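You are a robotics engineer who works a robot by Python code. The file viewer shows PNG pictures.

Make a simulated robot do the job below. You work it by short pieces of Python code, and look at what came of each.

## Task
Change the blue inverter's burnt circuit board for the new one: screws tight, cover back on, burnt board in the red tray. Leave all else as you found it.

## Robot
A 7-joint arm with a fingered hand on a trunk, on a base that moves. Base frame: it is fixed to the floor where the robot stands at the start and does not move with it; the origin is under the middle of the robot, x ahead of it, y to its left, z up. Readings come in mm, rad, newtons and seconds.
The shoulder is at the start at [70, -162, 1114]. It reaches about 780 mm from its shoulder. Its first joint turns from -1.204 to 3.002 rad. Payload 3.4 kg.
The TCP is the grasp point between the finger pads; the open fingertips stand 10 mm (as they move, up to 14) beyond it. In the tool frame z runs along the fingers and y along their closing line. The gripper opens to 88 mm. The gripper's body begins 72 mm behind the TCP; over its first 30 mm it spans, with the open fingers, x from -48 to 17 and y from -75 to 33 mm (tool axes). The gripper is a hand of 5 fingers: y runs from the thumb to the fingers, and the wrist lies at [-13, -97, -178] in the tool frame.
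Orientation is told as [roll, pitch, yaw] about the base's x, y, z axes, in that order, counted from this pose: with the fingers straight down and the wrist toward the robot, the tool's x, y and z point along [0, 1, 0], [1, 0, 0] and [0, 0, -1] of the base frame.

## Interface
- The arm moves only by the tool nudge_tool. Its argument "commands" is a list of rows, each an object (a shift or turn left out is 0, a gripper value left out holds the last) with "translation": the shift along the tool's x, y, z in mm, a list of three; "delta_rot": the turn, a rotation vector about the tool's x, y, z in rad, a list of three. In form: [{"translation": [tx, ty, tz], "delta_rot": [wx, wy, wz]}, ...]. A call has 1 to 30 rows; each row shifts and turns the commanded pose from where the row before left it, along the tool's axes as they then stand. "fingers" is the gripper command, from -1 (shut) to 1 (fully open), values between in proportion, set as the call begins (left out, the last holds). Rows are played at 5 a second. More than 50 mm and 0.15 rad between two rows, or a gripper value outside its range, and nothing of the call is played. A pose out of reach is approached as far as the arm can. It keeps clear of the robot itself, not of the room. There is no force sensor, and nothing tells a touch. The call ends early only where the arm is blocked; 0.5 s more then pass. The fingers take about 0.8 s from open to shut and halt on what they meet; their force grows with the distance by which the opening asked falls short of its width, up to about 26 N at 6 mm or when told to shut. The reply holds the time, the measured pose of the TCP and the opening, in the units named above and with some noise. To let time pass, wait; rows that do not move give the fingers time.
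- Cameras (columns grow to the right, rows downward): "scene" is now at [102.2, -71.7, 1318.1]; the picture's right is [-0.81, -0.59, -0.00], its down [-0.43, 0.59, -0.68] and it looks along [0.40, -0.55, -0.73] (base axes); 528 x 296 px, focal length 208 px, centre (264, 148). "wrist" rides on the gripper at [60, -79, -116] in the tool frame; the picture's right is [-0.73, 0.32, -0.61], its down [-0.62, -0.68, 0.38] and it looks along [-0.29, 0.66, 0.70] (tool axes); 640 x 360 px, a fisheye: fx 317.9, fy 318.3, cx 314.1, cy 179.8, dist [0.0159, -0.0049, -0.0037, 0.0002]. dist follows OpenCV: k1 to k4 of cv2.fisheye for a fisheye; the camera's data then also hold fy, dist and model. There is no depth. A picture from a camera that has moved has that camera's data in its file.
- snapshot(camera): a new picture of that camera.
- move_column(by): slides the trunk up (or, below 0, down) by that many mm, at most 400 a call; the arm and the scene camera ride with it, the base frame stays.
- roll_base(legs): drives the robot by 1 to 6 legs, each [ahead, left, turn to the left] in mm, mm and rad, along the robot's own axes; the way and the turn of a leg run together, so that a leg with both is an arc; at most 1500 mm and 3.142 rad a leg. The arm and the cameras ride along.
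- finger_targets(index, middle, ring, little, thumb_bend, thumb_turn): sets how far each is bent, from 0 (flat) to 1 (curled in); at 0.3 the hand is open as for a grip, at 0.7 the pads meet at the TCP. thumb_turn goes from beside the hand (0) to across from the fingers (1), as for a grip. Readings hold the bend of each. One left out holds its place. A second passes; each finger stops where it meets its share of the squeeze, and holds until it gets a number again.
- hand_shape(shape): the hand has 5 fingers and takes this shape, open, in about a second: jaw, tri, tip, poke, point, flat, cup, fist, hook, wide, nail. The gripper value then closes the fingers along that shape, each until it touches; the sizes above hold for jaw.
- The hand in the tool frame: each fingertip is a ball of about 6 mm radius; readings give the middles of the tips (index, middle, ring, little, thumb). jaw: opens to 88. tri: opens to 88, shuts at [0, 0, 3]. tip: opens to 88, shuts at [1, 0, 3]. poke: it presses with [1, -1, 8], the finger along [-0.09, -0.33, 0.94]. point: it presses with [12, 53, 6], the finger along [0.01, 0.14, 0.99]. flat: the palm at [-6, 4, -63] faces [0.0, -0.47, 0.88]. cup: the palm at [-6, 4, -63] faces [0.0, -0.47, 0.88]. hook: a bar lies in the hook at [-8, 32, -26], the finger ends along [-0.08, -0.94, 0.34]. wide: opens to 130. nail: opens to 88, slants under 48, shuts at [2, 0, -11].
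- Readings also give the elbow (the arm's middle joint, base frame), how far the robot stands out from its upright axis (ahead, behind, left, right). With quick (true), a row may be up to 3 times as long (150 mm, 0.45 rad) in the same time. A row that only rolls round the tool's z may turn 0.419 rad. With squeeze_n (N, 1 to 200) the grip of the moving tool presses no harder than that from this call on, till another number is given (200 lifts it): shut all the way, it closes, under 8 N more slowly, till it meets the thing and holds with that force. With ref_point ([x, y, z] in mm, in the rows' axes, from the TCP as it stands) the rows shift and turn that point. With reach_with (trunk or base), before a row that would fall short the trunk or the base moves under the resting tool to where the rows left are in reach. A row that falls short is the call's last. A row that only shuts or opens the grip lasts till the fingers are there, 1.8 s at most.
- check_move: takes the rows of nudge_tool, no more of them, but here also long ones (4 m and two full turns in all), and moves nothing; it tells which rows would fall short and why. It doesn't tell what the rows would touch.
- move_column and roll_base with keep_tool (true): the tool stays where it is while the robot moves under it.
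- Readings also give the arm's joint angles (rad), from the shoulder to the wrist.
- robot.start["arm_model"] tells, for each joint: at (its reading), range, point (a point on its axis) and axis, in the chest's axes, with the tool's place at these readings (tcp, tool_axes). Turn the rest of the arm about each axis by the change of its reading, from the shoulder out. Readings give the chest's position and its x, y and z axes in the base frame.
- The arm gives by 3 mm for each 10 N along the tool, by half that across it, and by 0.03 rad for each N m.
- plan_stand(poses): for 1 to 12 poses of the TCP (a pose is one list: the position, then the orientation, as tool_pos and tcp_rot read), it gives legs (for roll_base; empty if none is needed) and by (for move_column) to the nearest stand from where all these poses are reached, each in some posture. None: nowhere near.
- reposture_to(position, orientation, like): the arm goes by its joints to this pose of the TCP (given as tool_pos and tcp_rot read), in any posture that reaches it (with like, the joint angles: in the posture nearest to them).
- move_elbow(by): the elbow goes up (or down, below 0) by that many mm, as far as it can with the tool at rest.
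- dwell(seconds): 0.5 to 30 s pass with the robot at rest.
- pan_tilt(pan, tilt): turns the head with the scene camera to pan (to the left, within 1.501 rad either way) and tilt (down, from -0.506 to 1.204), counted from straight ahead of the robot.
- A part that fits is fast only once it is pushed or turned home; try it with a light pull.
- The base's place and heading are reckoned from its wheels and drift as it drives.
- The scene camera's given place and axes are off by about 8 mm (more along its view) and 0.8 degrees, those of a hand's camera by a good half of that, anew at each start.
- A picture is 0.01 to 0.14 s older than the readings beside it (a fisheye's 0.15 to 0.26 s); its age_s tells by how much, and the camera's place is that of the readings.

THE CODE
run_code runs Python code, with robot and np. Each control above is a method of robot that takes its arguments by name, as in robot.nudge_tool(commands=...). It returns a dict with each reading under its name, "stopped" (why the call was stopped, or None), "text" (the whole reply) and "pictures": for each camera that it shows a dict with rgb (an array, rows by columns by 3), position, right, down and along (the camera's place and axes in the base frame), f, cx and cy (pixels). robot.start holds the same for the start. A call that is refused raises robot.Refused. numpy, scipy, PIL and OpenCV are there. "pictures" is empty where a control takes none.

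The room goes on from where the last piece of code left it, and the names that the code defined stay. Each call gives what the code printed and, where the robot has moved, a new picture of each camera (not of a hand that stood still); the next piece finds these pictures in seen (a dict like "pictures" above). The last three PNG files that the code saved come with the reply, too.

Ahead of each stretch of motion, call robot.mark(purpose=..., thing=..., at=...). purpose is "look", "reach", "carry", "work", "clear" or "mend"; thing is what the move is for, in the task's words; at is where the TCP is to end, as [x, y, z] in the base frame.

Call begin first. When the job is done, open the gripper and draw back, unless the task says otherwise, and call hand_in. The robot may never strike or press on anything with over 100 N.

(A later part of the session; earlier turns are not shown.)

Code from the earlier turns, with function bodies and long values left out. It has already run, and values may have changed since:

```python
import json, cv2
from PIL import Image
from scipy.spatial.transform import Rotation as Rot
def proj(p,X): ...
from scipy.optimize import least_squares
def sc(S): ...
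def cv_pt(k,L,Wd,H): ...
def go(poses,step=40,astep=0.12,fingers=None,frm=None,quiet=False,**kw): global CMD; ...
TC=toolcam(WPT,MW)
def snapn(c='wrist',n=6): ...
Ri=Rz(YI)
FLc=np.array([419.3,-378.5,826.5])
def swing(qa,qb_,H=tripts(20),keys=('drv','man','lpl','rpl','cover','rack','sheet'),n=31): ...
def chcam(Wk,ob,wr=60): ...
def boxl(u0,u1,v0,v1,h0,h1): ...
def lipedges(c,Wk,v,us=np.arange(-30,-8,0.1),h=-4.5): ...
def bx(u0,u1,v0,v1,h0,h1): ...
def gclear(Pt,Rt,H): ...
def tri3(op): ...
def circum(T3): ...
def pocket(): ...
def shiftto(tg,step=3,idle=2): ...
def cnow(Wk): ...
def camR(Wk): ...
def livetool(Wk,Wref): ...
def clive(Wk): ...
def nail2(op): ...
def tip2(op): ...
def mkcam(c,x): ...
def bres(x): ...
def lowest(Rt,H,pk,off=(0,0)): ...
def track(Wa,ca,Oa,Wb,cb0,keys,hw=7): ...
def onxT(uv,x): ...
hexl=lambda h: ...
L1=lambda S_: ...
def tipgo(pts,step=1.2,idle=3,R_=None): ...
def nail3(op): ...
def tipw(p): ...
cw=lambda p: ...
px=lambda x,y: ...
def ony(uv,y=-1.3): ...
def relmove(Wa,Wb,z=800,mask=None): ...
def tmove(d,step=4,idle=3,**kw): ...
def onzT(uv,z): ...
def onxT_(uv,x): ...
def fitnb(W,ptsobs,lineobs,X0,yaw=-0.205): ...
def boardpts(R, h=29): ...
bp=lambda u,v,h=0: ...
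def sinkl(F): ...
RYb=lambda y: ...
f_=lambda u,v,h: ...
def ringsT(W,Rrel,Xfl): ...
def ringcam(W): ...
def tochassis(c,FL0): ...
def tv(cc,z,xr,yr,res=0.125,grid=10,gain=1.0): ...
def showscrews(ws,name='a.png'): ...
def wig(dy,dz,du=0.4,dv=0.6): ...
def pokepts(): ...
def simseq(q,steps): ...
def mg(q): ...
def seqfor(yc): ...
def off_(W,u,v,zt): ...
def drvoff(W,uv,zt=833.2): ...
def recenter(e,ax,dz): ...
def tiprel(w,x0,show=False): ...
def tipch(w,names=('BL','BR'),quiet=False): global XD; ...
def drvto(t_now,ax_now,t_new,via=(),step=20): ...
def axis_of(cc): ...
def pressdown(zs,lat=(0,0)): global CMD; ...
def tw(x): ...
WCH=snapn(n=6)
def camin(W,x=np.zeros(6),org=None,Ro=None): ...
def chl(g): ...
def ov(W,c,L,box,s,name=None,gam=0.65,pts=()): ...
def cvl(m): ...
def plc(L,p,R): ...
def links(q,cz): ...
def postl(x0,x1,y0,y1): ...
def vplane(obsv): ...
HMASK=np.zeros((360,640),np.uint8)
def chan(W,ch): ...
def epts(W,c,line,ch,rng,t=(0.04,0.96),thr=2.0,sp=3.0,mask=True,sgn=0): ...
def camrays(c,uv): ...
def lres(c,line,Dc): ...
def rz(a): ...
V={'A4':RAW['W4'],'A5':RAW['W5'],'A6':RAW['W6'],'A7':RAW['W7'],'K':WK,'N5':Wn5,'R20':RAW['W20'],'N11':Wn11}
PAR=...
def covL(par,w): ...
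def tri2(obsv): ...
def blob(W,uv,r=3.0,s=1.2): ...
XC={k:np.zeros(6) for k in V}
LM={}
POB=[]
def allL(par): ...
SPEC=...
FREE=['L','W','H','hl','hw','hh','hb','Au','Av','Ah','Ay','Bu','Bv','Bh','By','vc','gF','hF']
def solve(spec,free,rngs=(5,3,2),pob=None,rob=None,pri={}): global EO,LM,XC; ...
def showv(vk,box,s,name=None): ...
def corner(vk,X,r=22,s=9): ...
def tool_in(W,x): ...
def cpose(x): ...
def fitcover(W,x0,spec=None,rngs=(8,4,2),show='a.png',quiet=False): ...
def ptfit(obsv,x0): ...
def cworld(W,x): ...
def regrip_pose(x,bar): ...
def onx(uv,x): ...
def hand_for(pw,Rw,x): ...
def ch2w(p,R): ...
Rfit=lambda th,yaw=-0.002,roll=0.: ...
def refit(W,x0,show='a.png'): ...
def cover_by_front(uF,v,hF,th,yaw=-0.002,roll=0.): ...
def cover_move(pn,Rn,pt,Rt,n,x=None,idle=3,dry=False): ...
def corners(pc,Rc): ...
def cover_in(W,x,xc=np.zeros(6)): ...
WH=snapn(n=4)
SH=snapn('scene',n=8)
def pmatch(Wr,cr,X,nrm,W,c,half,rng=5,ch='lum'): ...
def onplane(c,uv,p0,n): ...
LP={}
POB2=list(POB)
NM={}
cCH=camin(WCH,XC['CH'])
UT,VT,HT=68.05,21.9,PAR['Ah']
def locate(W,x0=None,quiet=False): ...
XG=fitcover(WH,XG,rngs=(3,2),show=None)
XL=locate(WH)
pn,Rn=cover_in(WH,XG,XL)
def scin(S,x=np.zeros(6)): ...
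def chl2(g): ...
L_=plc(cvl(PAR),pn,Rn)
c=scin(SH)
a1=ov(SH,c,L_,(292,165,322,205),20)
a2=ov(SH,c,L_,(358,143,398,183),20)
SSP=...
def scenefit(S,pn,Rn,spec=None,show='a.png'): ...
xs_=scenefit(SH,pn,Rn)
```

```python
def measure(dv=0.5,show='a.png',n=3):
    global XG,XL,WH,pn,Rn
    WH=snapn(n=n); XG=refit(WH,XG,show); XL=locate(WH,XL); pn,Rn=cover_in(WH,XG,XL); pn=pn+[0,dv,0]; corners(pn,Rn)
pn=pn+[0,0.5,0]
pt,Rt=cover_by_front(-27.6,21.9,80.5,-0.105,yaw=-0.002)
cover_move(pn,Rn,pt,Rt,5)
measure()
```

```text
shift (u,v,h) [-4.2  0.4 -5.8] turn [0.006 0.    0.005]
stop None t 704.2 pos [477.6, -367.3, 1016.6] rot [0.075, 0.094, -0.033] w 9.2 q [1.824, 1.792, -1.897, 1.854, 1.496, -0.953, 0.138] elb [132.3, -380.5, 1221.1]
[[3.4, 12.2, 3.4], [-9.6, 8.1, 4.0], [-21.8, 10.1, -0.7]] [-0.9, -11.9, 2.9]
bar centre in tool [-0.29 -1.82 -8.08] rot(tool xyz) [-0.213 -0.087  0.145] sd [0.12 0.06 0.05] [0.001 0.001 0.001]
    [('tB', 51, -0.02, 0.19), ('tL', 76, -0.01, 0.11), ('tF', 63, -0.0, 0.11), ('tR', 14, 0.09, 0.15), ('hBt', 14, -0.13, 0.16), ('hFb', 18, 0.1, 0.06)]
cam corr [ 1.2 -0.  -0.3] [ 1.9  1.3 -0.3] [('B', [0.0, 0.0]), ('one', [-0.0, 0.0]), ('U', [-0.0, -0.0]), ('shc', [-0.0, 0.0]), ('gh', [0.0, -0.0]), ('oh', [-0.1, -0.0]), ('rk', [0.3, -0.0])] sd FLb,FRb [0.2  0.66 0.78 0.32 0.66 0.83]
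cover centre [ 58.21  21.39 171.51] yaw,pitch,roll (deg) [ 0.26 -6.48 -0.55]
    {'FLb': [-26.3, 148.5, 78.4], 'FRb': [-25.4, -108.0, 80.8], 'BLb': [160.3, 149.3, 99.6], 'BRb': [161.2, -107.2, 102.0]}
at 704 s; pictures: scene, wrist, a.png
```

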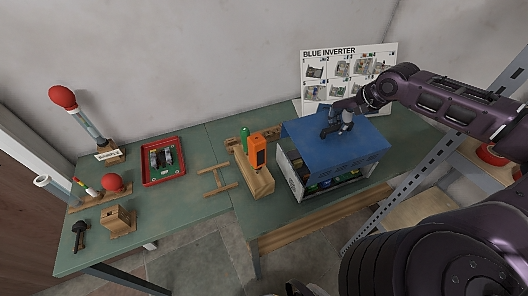

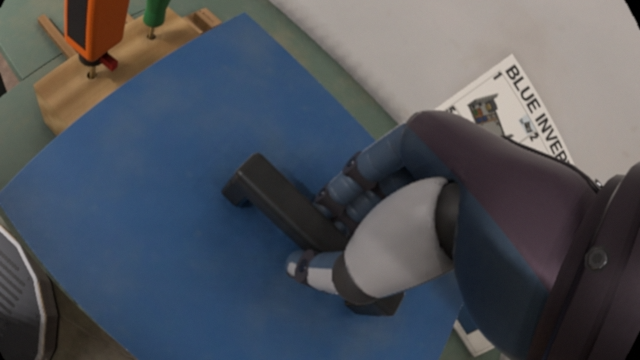

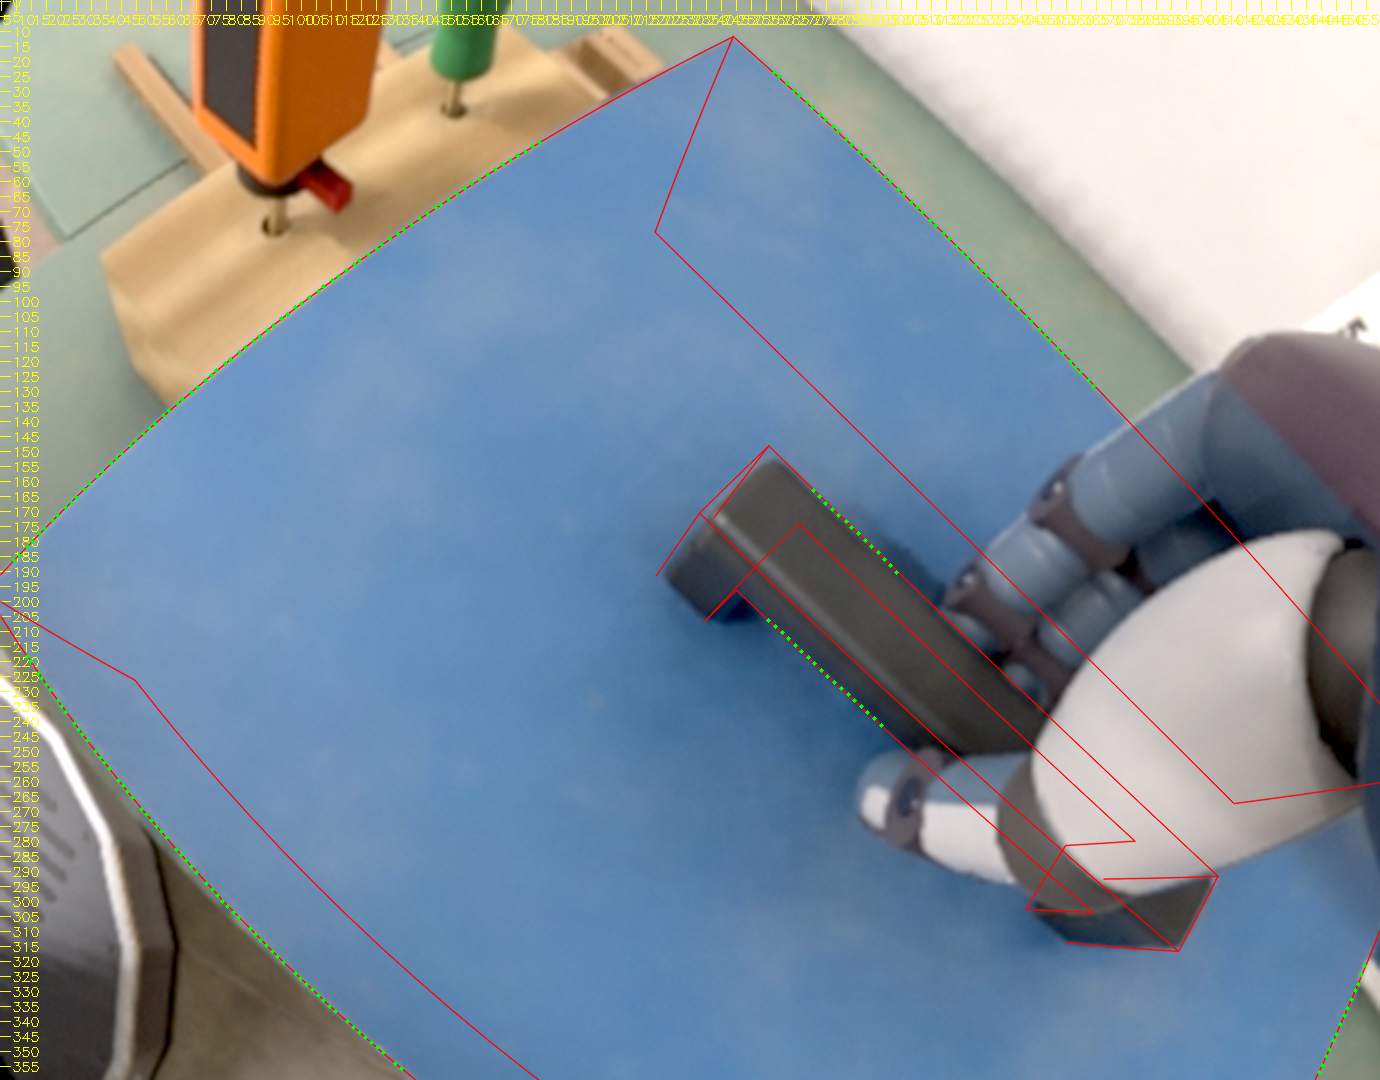

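```python
pt,Rt=cover_by_front(-28.6,21.9,79.0,-0.108,yaw=0.0)
w1=cover_move(pn,Rn,pt,Rt,2,dry=True); Pa,Ra=w1[-1]
wp=w1+[(Pa+[0,0,-d],Ra) for d in (1.5,4.5,8,11.5,15,18,20)]
r=go(wp+[wp[-1]]*3); print(r['fingertips'])
measure(); SH=snapn('scene',n=6); L_=plc(cvl(PAR),pn,Rn); L_.update(chl2(PAR)); ov(SH,scin(SH,xs_[:6]),L_,(265,95,405,210),9,'b.png')
```

```text
shift (u,v,h) [-2.2  0.3 -1. ] turn [ 0.009  0.005 -0.004]
stop None t 706.7 pos [473.9, -364.4, 995.2] rot [0.094, 0.101, -0.031] w 9.3 q [1.789, 1.787, -1.944, 1.841, 1.503, -0.874, 0.129] elb [133.0, -376.4, 1222.2]
[[3.4, 12.2, 3.4], [-9.6, 8.1, 4.0], [-21.8, 10.1, -0.7], [-36.7, 43.0, -12.5], [-0.9, -11.9, 2.9]]
bar centre in tool [ 0.02 -1.76 -8.03] rot(tool xyz) [-0.213 -0.097  0.145] sd [0.12 0.06 0.05] [0.001 0.001 0.001]
    [('tB', 51, -0.07, 0.27), ('tL', 76, -0.06, 0.14), ('tF', 63, 0.01, 0.12), ('tR', 12, 0.04, 0.05), ('hBt', 14, -0.04, 0.04), ('hFb', 18, 0.04, 0.08)]
cam corr [ 1.5 -1.1 -0.1] [-1.8 -1.2 -0.5] [('B', [-0.0, 0.0]), ('one', [-0.0, 0.0]), ('U', [-0.0, -0.0]), ('five', [-0.0, 0.0]), ('shc', [0.0, -0.0]), ('gh', [-0.0, -0.0]), ('oh', [0.2, -0.0])] sd FLb,FRb [0.23 0.65 0.7  0.34 0.65 0.81]
cover centre [ 54.61  22.36 150.57] yaw,pitch,roll (deg) [ 0.27 -6.15 -0.29]
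    {'FLb': [-30.5, 149.8, 58.5], 'FRb': [-29.4, -106.7, 59.8], 'BLb': [156.2, 150.7, 78.6], 'BRb': [157.2, -105.8, 79.9]}
at 707 s; pictures: scene, wrist, a.png, b.png
```

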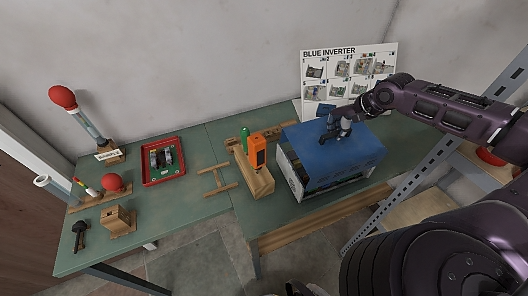

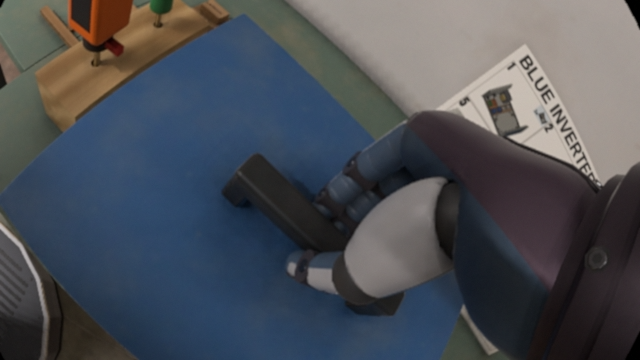

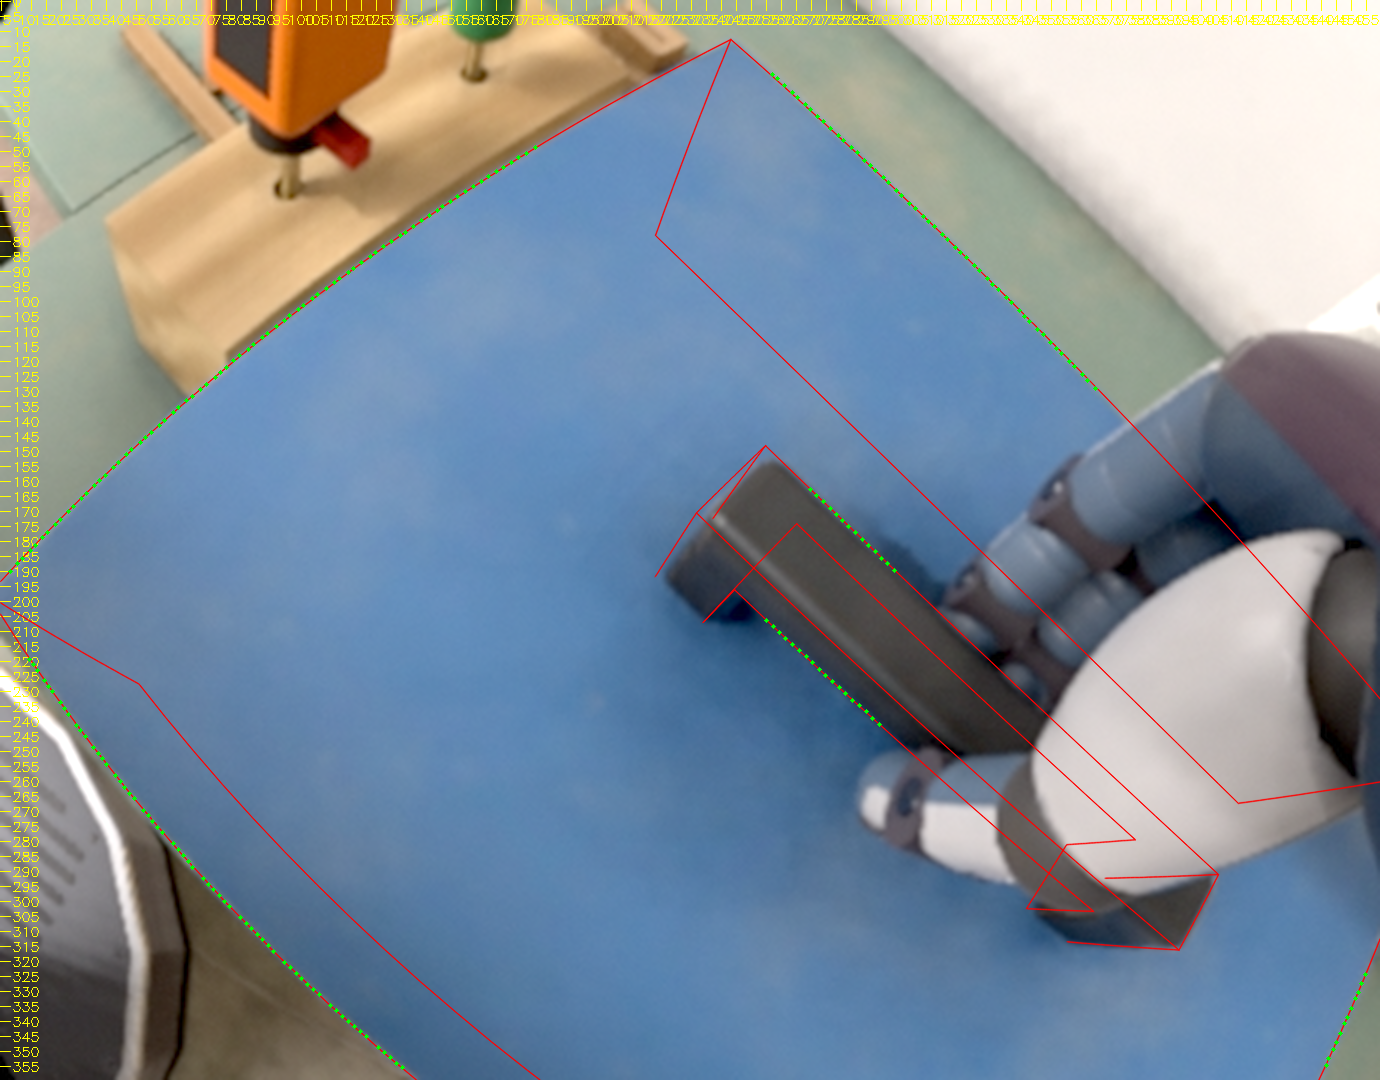

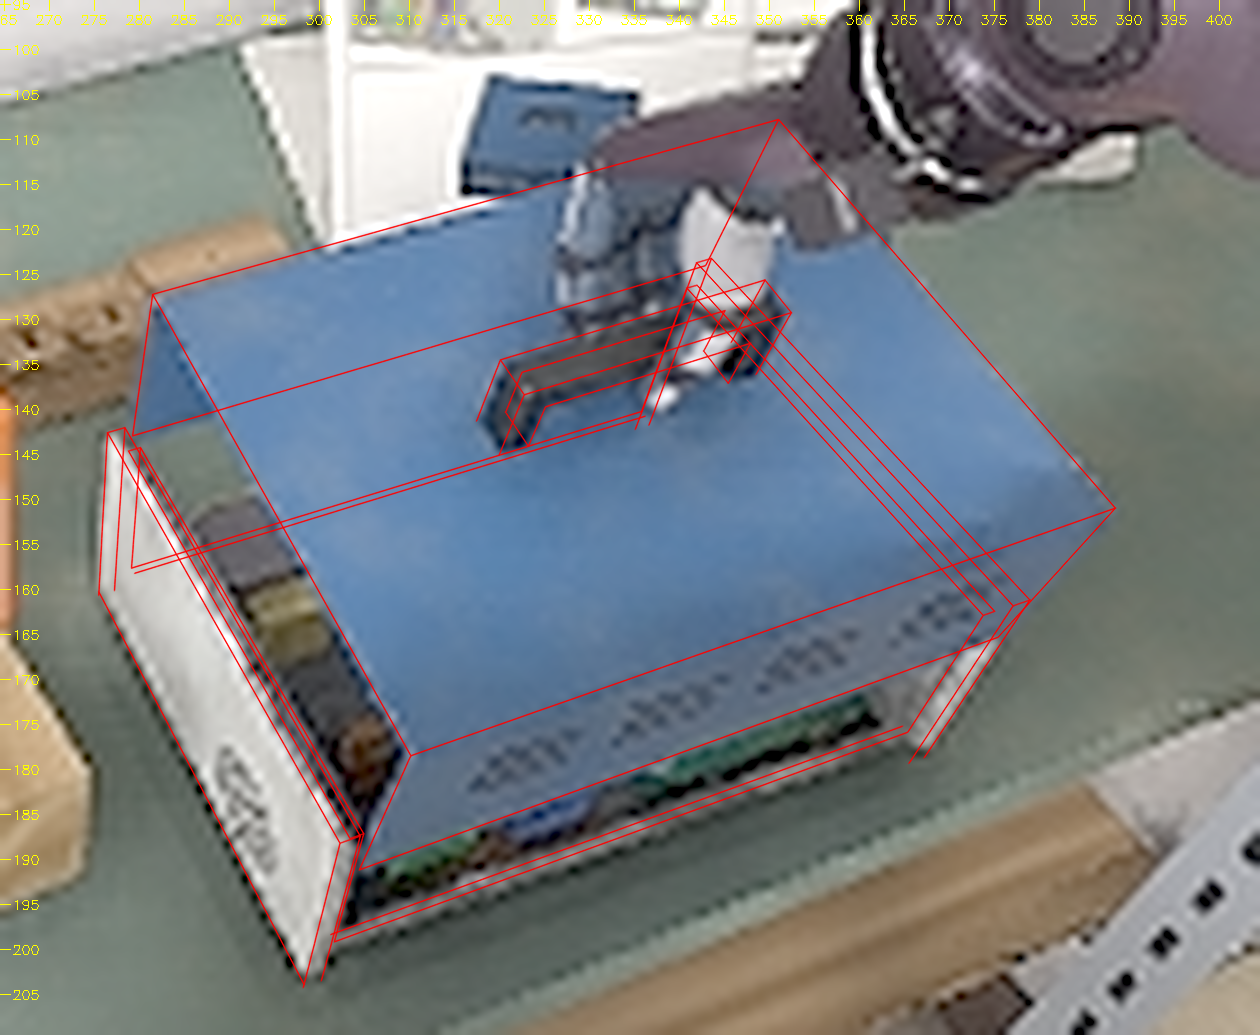

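```python
pt,Rt=cover_by_front(-24.8,21.8,59.5,-0.100,yaw=-0.001)
cover_move(pn,Rn,pt,Rt,5)
measure(); SH=snapn('scene',n=6); L_=plc(cvl(PAR),pn,Rn); L_.update(chl2(PAR)); ov(SH,scin(SH,xs_[:6]),L_,(265,95,405,210),9,'b.png')
```

```text
shift (u,v,h) [ 5.9 -0.7 -0.2] turn [ 0.005  0.007 -0.005]
stop None t 708.4 pos [479.4, -366.7, 995.0] rot [0.094, 0.1, -0.04] w 9.3 q [1.785, 1.768, -1.948, 1.817, 1.51, -0.867, 0.133] elb [138.3, -379.4, 1224.4]
[[3.4, 12.2, 3.4], [-9.6, 8.1, 4.0], [-21.8, 10.1, -0.7]] [-0.9, -11.9, 2.9]
bar centre in tool [ 0.05 -1.71 -7.98] rot(tool xyz) [-0.211 -0.097  0.144] sd [0.12 0.06 0.05] [0.001 0.001 0.001]
    [('tB', 51, -0.02, 0.26), ('tL', 76, -0.07, 0.14), ('tF', 63, 0.02, 0.1), ('tR', 12, 0.03, 0.06), ('hBt', 14, -0.04, 0.07), ('hFb', 18, 0.02, 0.09)]
cam corr [ 1.9 -0.9 -0.7] [-0.7  0.5 -0.6] [('B', [0.0, 0.0]), ('one', [0.0, 0.0]), ('U', [0.0, -0.0]), ('five', [-0.0, 0.0]), ('shc', [0.0, 0.0]), ('gh', [0.0, -0.0]), ('oh', [0.0, 0.0])] sd FLb,FRb [0.2  0.61 0.64 0.33 0.62 0.73]
cover centre [ 60.6   21.5  149.53] yaw,pitch,roll (deg) [-0.23 -5.97 -0.19]
    {'FLb': [-23.7, 149.8, 57.9], 'FRb': [-24.8, -106.7, 58.8], 'BLb': [163.0, 149.1, 77.4], 'BRb': [161.9, -107.4, 78.3]}
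at 708 s; pictures: scene, wrist, a.png, b.png
```

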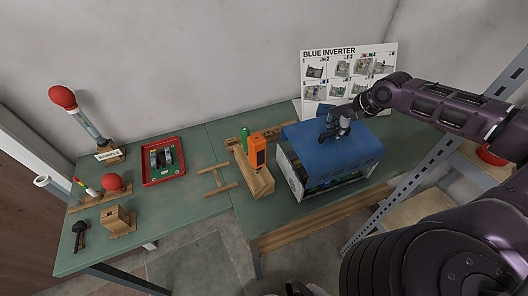

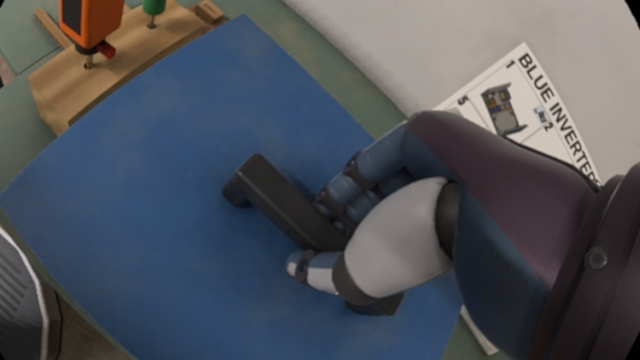

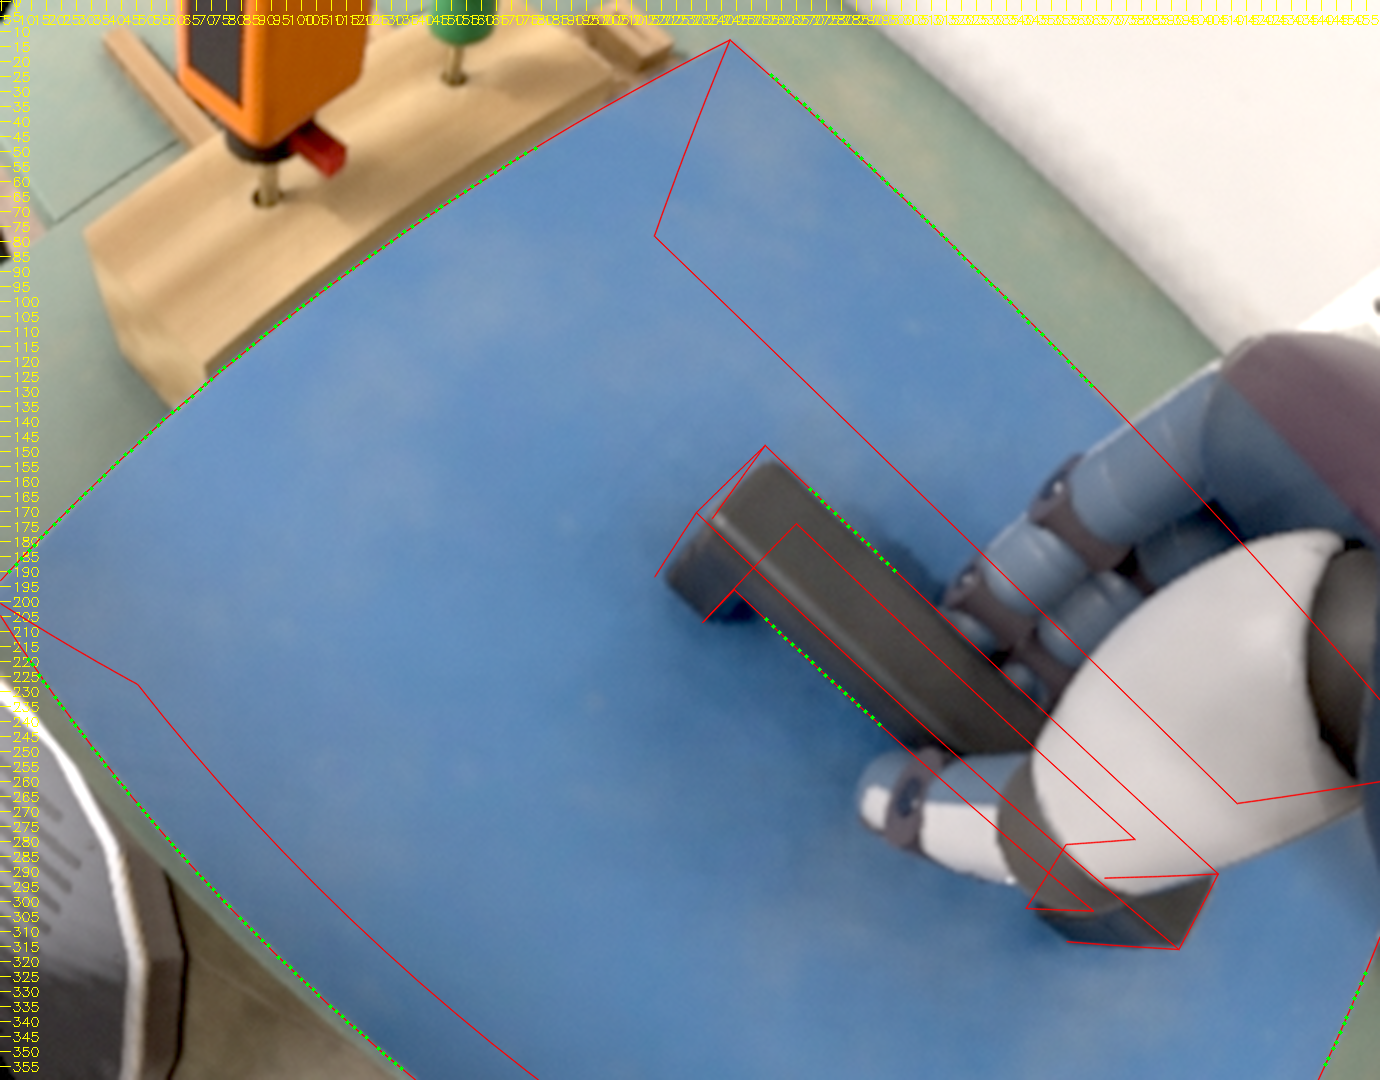

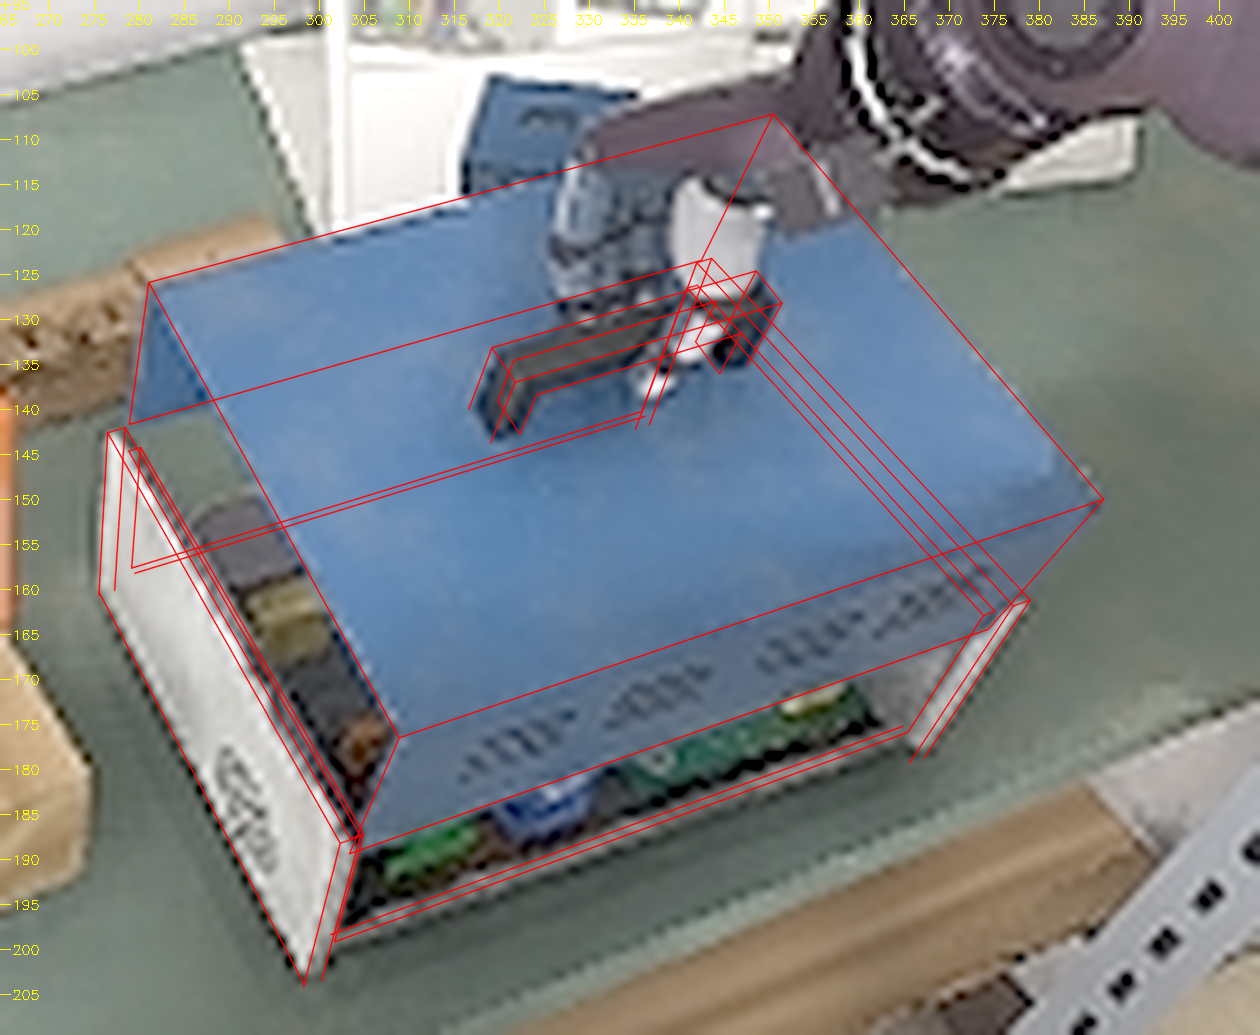

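```python
pt,Rt=cover_by_front(-24.8,21.9,50.0,-0.035,yaw=-0.002)
cover_move(pn,Rn,pt,Rt,9)
measure(); SH=snapn('scene',n=6); L_=plc(cvl(PAR),pn,Rn); L_.update(chl2(PAR)); ov(SH,scin(SH,xs_[:6]),L_,(265,95,405,210),9,'b.png')
```

```text
shift (u,v,h) [  6.8   0.1 -14.3] turn [0.004 0.069 0.002]
stop None t 710.9 pos [487.5, -368.1, 981.4] rot [0.11, 0.167, -0.036] w 9.3 q [1.759, 1.691, -1.972, 1.733, 1.566, -0.876, 0.113] elb [162.3, -379.7, 1228.0]
[[3.4, 12.2, 3.4], [-9.6, 8.1, 4.0], [-21.8, 10.1, -0.7]] [-0.9, -11.9, 2.9]
bar centre in tool [ 0.07 -1.67 -7.96] rot(tool xyz) [-0.212 -0.1    0.143] sd [0.12 0.06 0.05] [0.001 0.001 0.001]
    [('tB', 51, 0.01, 0.22), ('tL', 76, -0.07, 0.15), ('tF', 63, 0.04, 0.16), ('tR', 11, 0.04, 0.06), ('hBt', 14, -0.02, 0.09), ('hFb', 18, 0.02, 0.08)]
cam corr [ 1.2 -1.5 -1.3] [-0.2  0.3  0.8] [('B', [0.0, -0.0]), ('one', [0.0, -0.0]), ('U', [0.1, -0.1]), ('five', [-0.1, 0.2]), ('shc', [0.0, -0.0]), ('gh', [-0.0, -0.1]), ('oh', [-0.0, -0.3]), ('bk', [0.5, 1.8])] sd FLb,FRb [0.2  0.68 0.69 0.39 0.68 0.81]
cover centre [ 66.95  21.24 135.17] yaw,pitch,roll (deg) [-0.01 -2.09 -0.03]
    {'FLb': [-23.8, 149.5, 49.9], 'FRb': [-23.9, -107.1, 50.0], 'BLb': [163.7, 149.5, 56.7], 'BRb': [163.7, -107.1, 56.9]}
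at 711 s; pictures: scene, wrist, a.png, b.png
```

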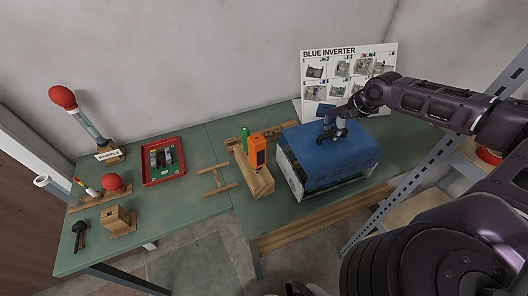

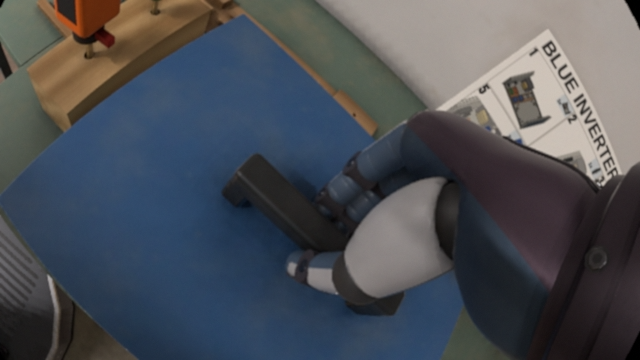

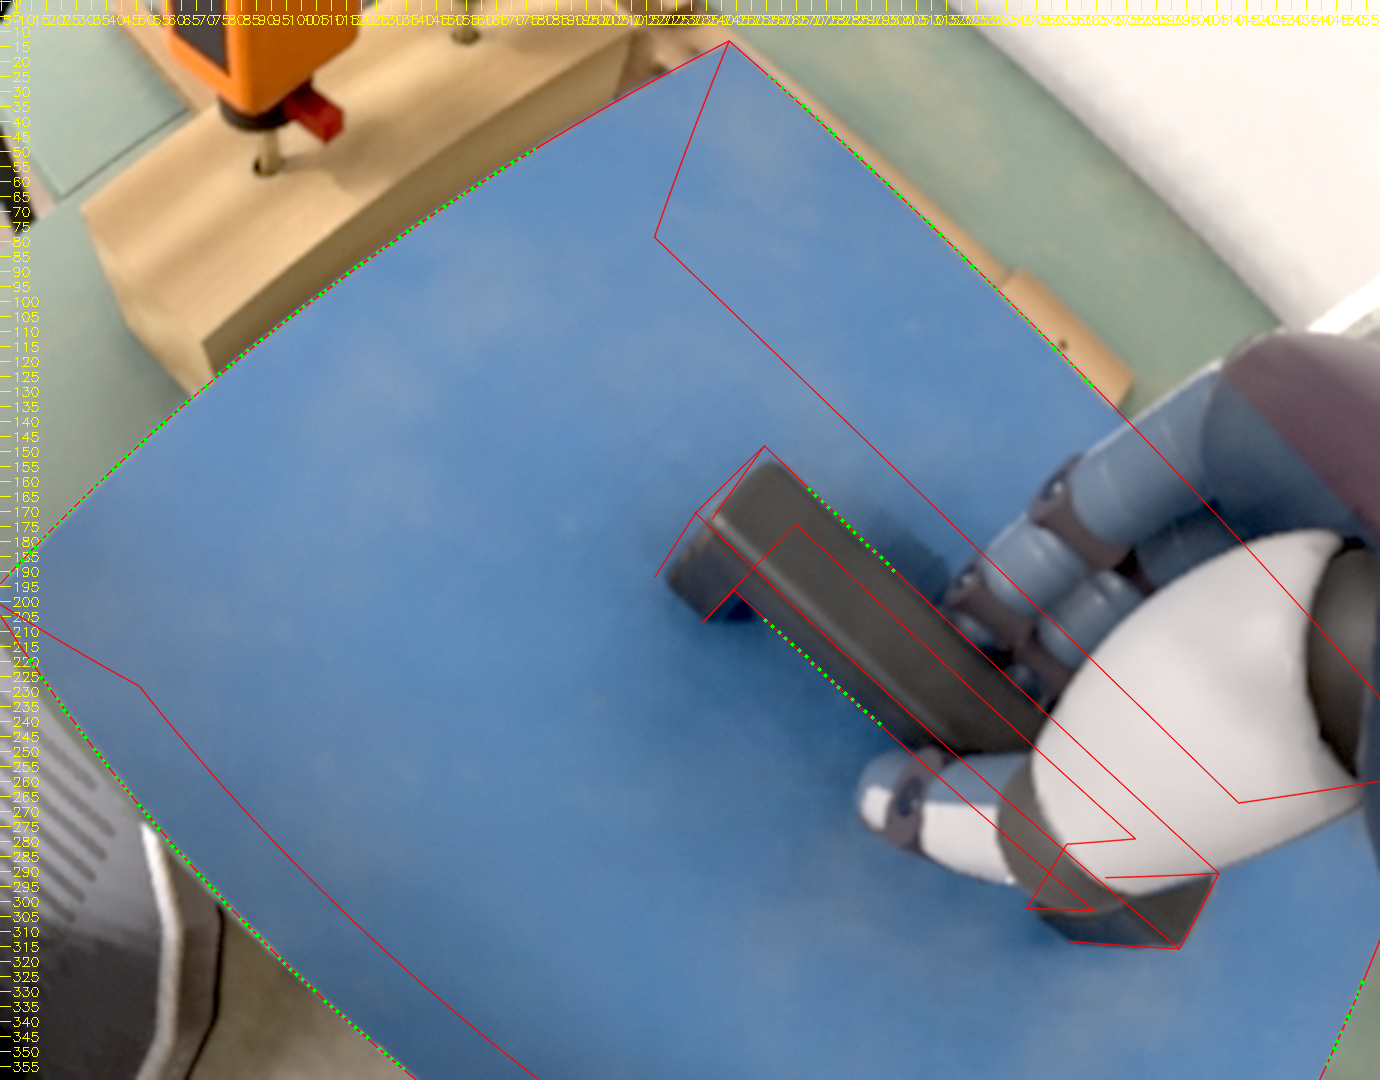

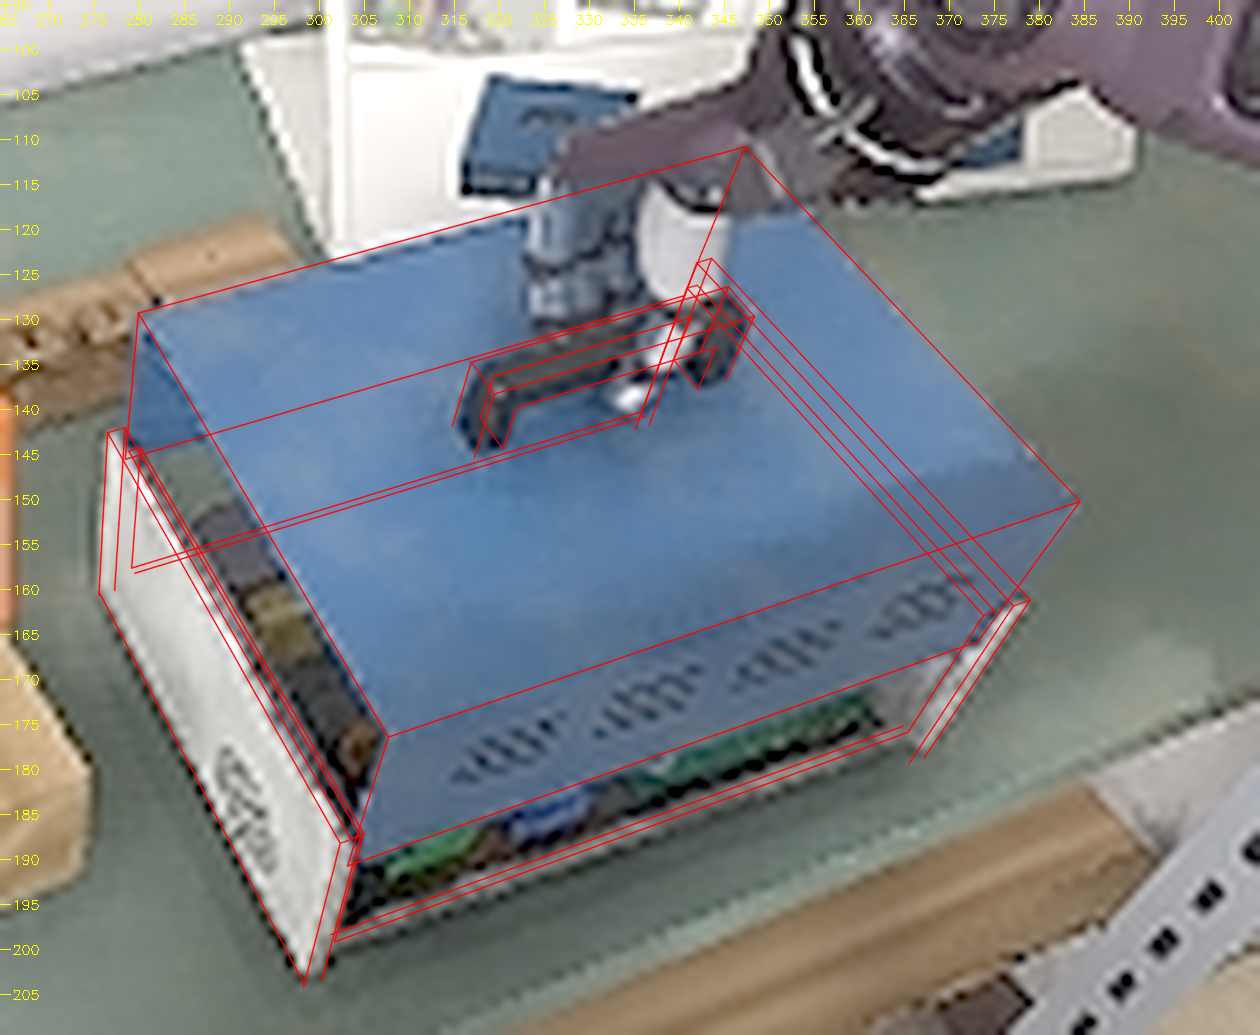

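```python
w1=cover_move(pn,Rn,np.array([UT,VT-0.2,122.]),Rfit(0.0,-0.002),5,dry=True); Pa,Ra=w1[-1]
wp=w1+[(Pa+[0,0,-d],Ra) for d in (4,10,16,22,28,34,38,40)]
r=go(wp+[wp[-1]]*3); print(r['fingertips'])
measure(); SH=snapn('scene',n=6); L_=plc(cvl(PAR),pn,Rn); L_.update(chl2(PAR)); ov(SH,scin(SH,xs_[:6]),L_,(265,95,405,210),9,'b.png')
```

```text
shift (u,v,h) [  1.8   0.4 -13.2] turn [ 0.001  0.036 -0.002]
stop None t 714.2 pos [488.1, -367.2, 927.2] rot [0.114, 0.203, -0.035] w 9.3 q [1.648, 1.6, -2.066, 1.644, 1.611, -0.703, 0.091] elb [188.1, -380.1, 1229.1]
[[3.2, 12.4, 2.9], [-9.6, 8.1, 4.0], [-21.8, 10.1, -0.7], [-36.7, 43.0, -12.5], [-0.9, -11.9, 2.9]]
bar centre in tool [ 0.17 -1.86 -7.85] rot(tool xyz) [-0.229 -0.11   0.147] sd [0.12 0.07 0.05] [0.001 0.001 0.001]
    [('tB', 51, -0.02, 0.17), ('tL', 76, -0.02, 0.1), ('tF', 63, 0.01, 0.24), ('tR', 10, 0.04, 0.04), ('hBt', 14, -0.11, 0.12), ('hFb', 18, 0.09, 0.1)]
cam corr [ 1.9 -1.3 -1.9] [-0.3 -3.4  0.9] [('B', [0.0, 0.0]), ('one', [0.0, -0.0]), ('U', [-0.0, -0.1]), ('five', [0.1, 0.1]), ('oh', [-0.0, -1.8]), ('bk', [0.5, 2.1]), ('h1', [-0.1, -0.0]), ('h2', [-0.1, -0.0])] sd FLb,FRb [0.25 0.63 0.9  0.42 0.63 0.98]
cover centre [68.23 22.22 80.57] yaw,pitch,roll (deg) [-0.15 -1.27 -0.67]
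    {'FLb': [-23.4, 149.8, -4.8], 'FRb': [-24.2, -106.7, -1.9], 'BLb': [164.3, 149.3, -0.7], 'BRb': [163.5, -107.2, 2.3]}
at 714 s; pictures: scene, wrist, a.png, b.png
```

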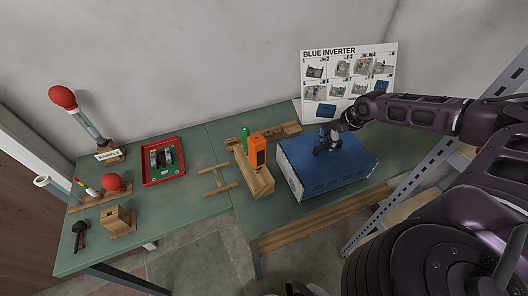

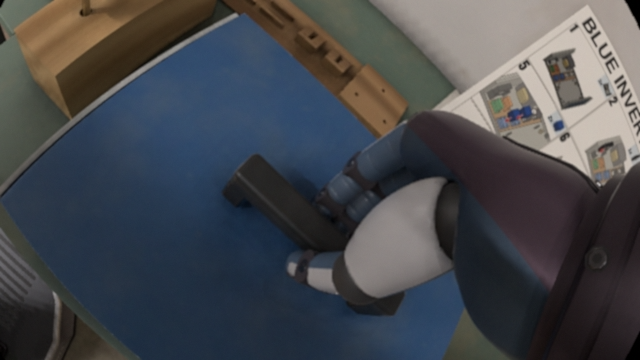

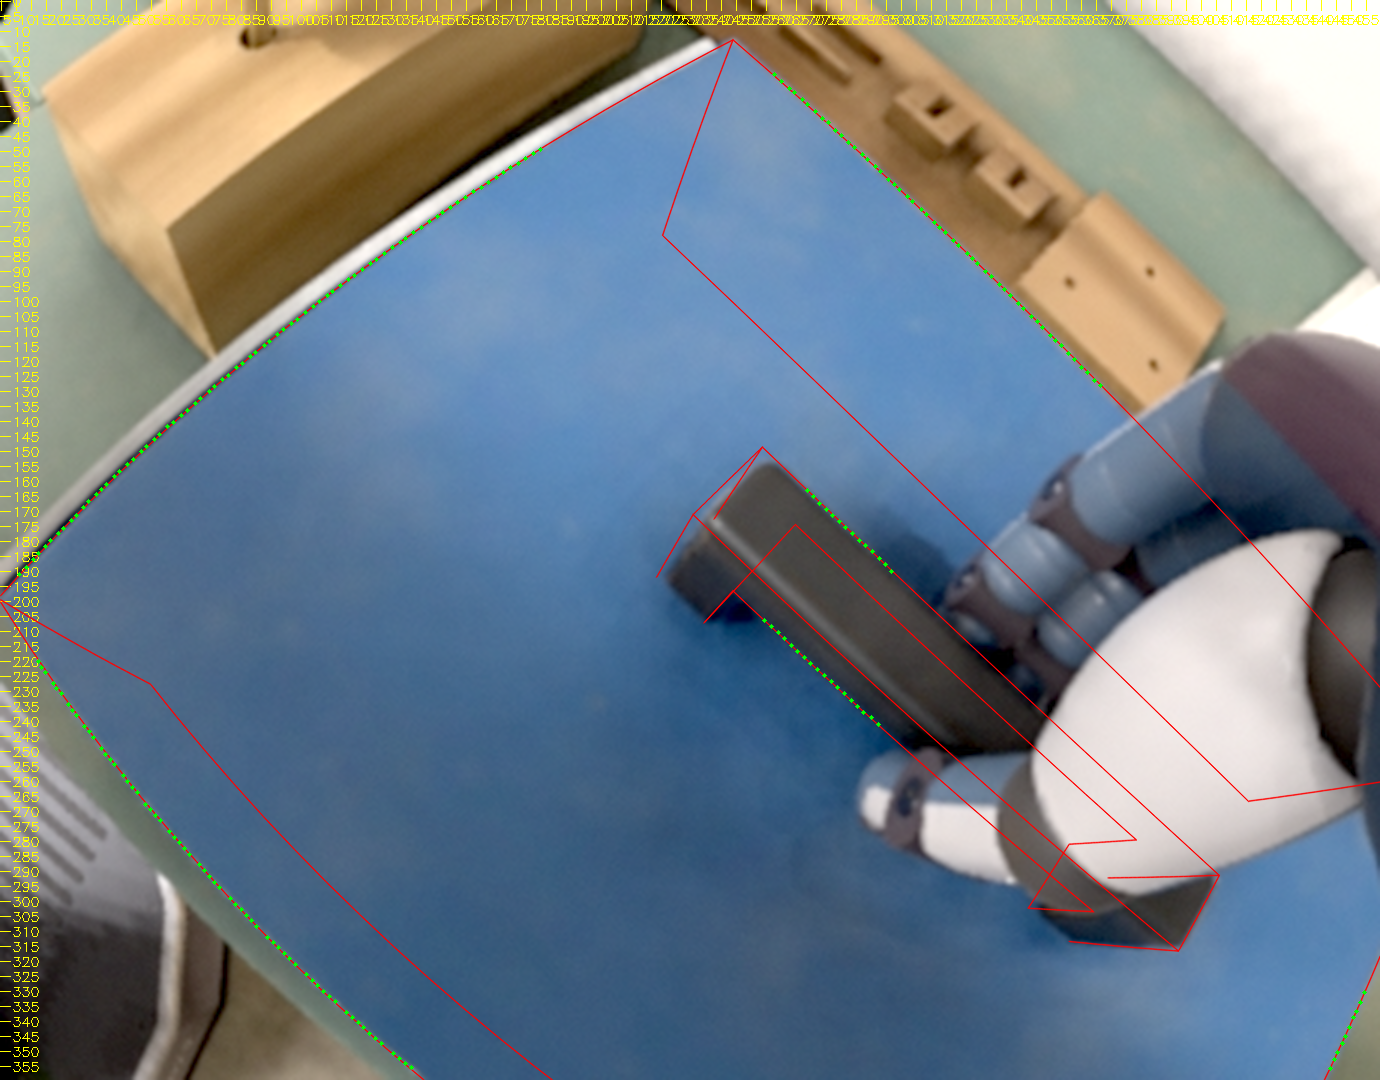

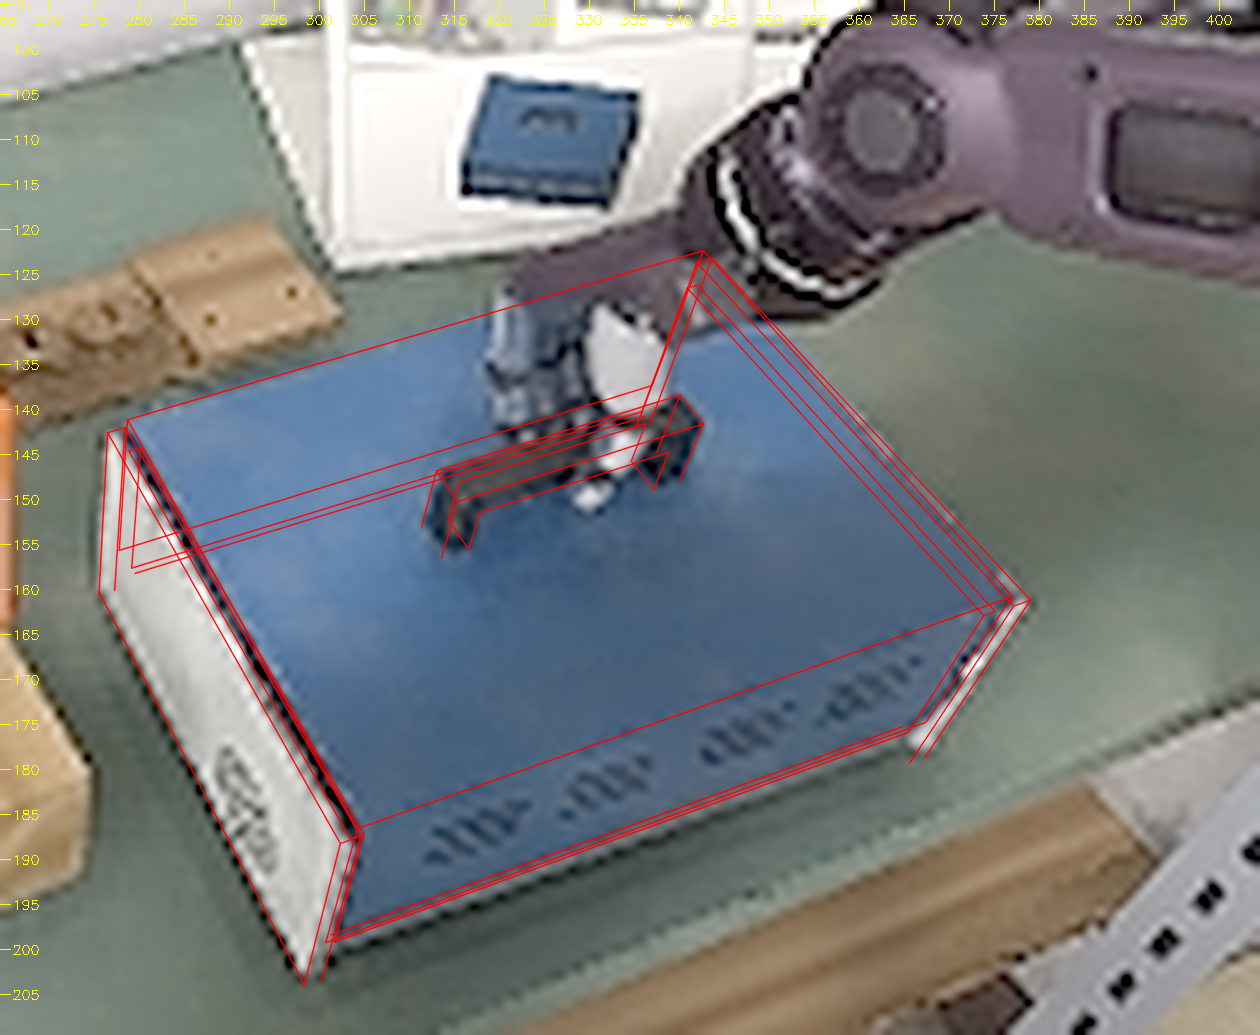

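```python
w1=cover_move(pn,Rn,np.array([UT,VT,79.]),Rfit(0.003,-0.002,0.002),3,dry=True); Pa,Ra=w1[-1]
wp=w1+[(Pa+[0,0,-d],Ra) for d in (2,4.5,7,9,11,12.5)]
r=go(wp+[wp[-1]]*3); print(r['fingertips'])
for k in ('bk','oh'): LP.pop(k,None)
measure(dv=0); SH=snapn('scene',n=6); L_=plc(cvl(PAR),pn,Rn); L_.update(chl2(PAR)); ov(SH,scin(SH,xs_[:6]),L_,(265,95,405,210),9,'b.png')
```

```text
shift (u,v,h) [ 0.3 -0.6 -1.6] turn [0.014 0.025 0.001]
stop None t 716.7 pos [488.4, -367.2, 914.1] rot [0.134, 0.228, -0.03] w 9.4 q [1.613, 1.562, -2.086, 1.588, 1.688, -0.675, 0.037] elb [198.7, -377.3, 1228.7]
[[3.2, 12.4, 2.9], [-9.8, 7.7, 2.4], [-21.8, 10.1, -0.7], [-36.7, 43.0, -12.5], [-0.8, -10.9, 2.9]]
bar centre in tool [ 0.18 -1.57 -7.94] rot(tool xyz) [-0.241 -0.118  0.144] sd [0.12 0.06 0.05] [0.001 0.001 0.001]
    [('tB', 51, -0.17, 0.25), ('tL', 75, -0.04, 0.19), ('tF', 63, 0.04, 0.11), ('tR', 10, 0.07, 0.05), ('hBt', 14, -0.04, 0.09), ('hFb', 18, -0.0, 0.09)]
cam corr [ 1.7 -1.6 -0.5] [-2.1 -0.6  0.6] [('B', [0.0, 0.0]), ('one', [-0.0, -0.0]), ('U', [-0.0, -0.0]), ('five', [-0.1, 0.1]), ('h1', [0.0, 0.0]), ('h2', [0.0, -0.1])] sd FLb,FRb [0.58 0.72 1.02 0.46 0.72 0.96]
cover centre [68.06 21.37 68.71] yaw,pitch,roll (deg) [ 0.02 -0.21 -0.31]
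    {'FLb': [-25.5, 149.2, -14.2], 'FRb': [-25.5, -107.4, -12.8], 'BLb': [162.2, 149.2, -13.5], 'BRb': [162.3, -107.3, -12.1]}
at 717 s; pictures: scene, wrist, a.png, b.png
```

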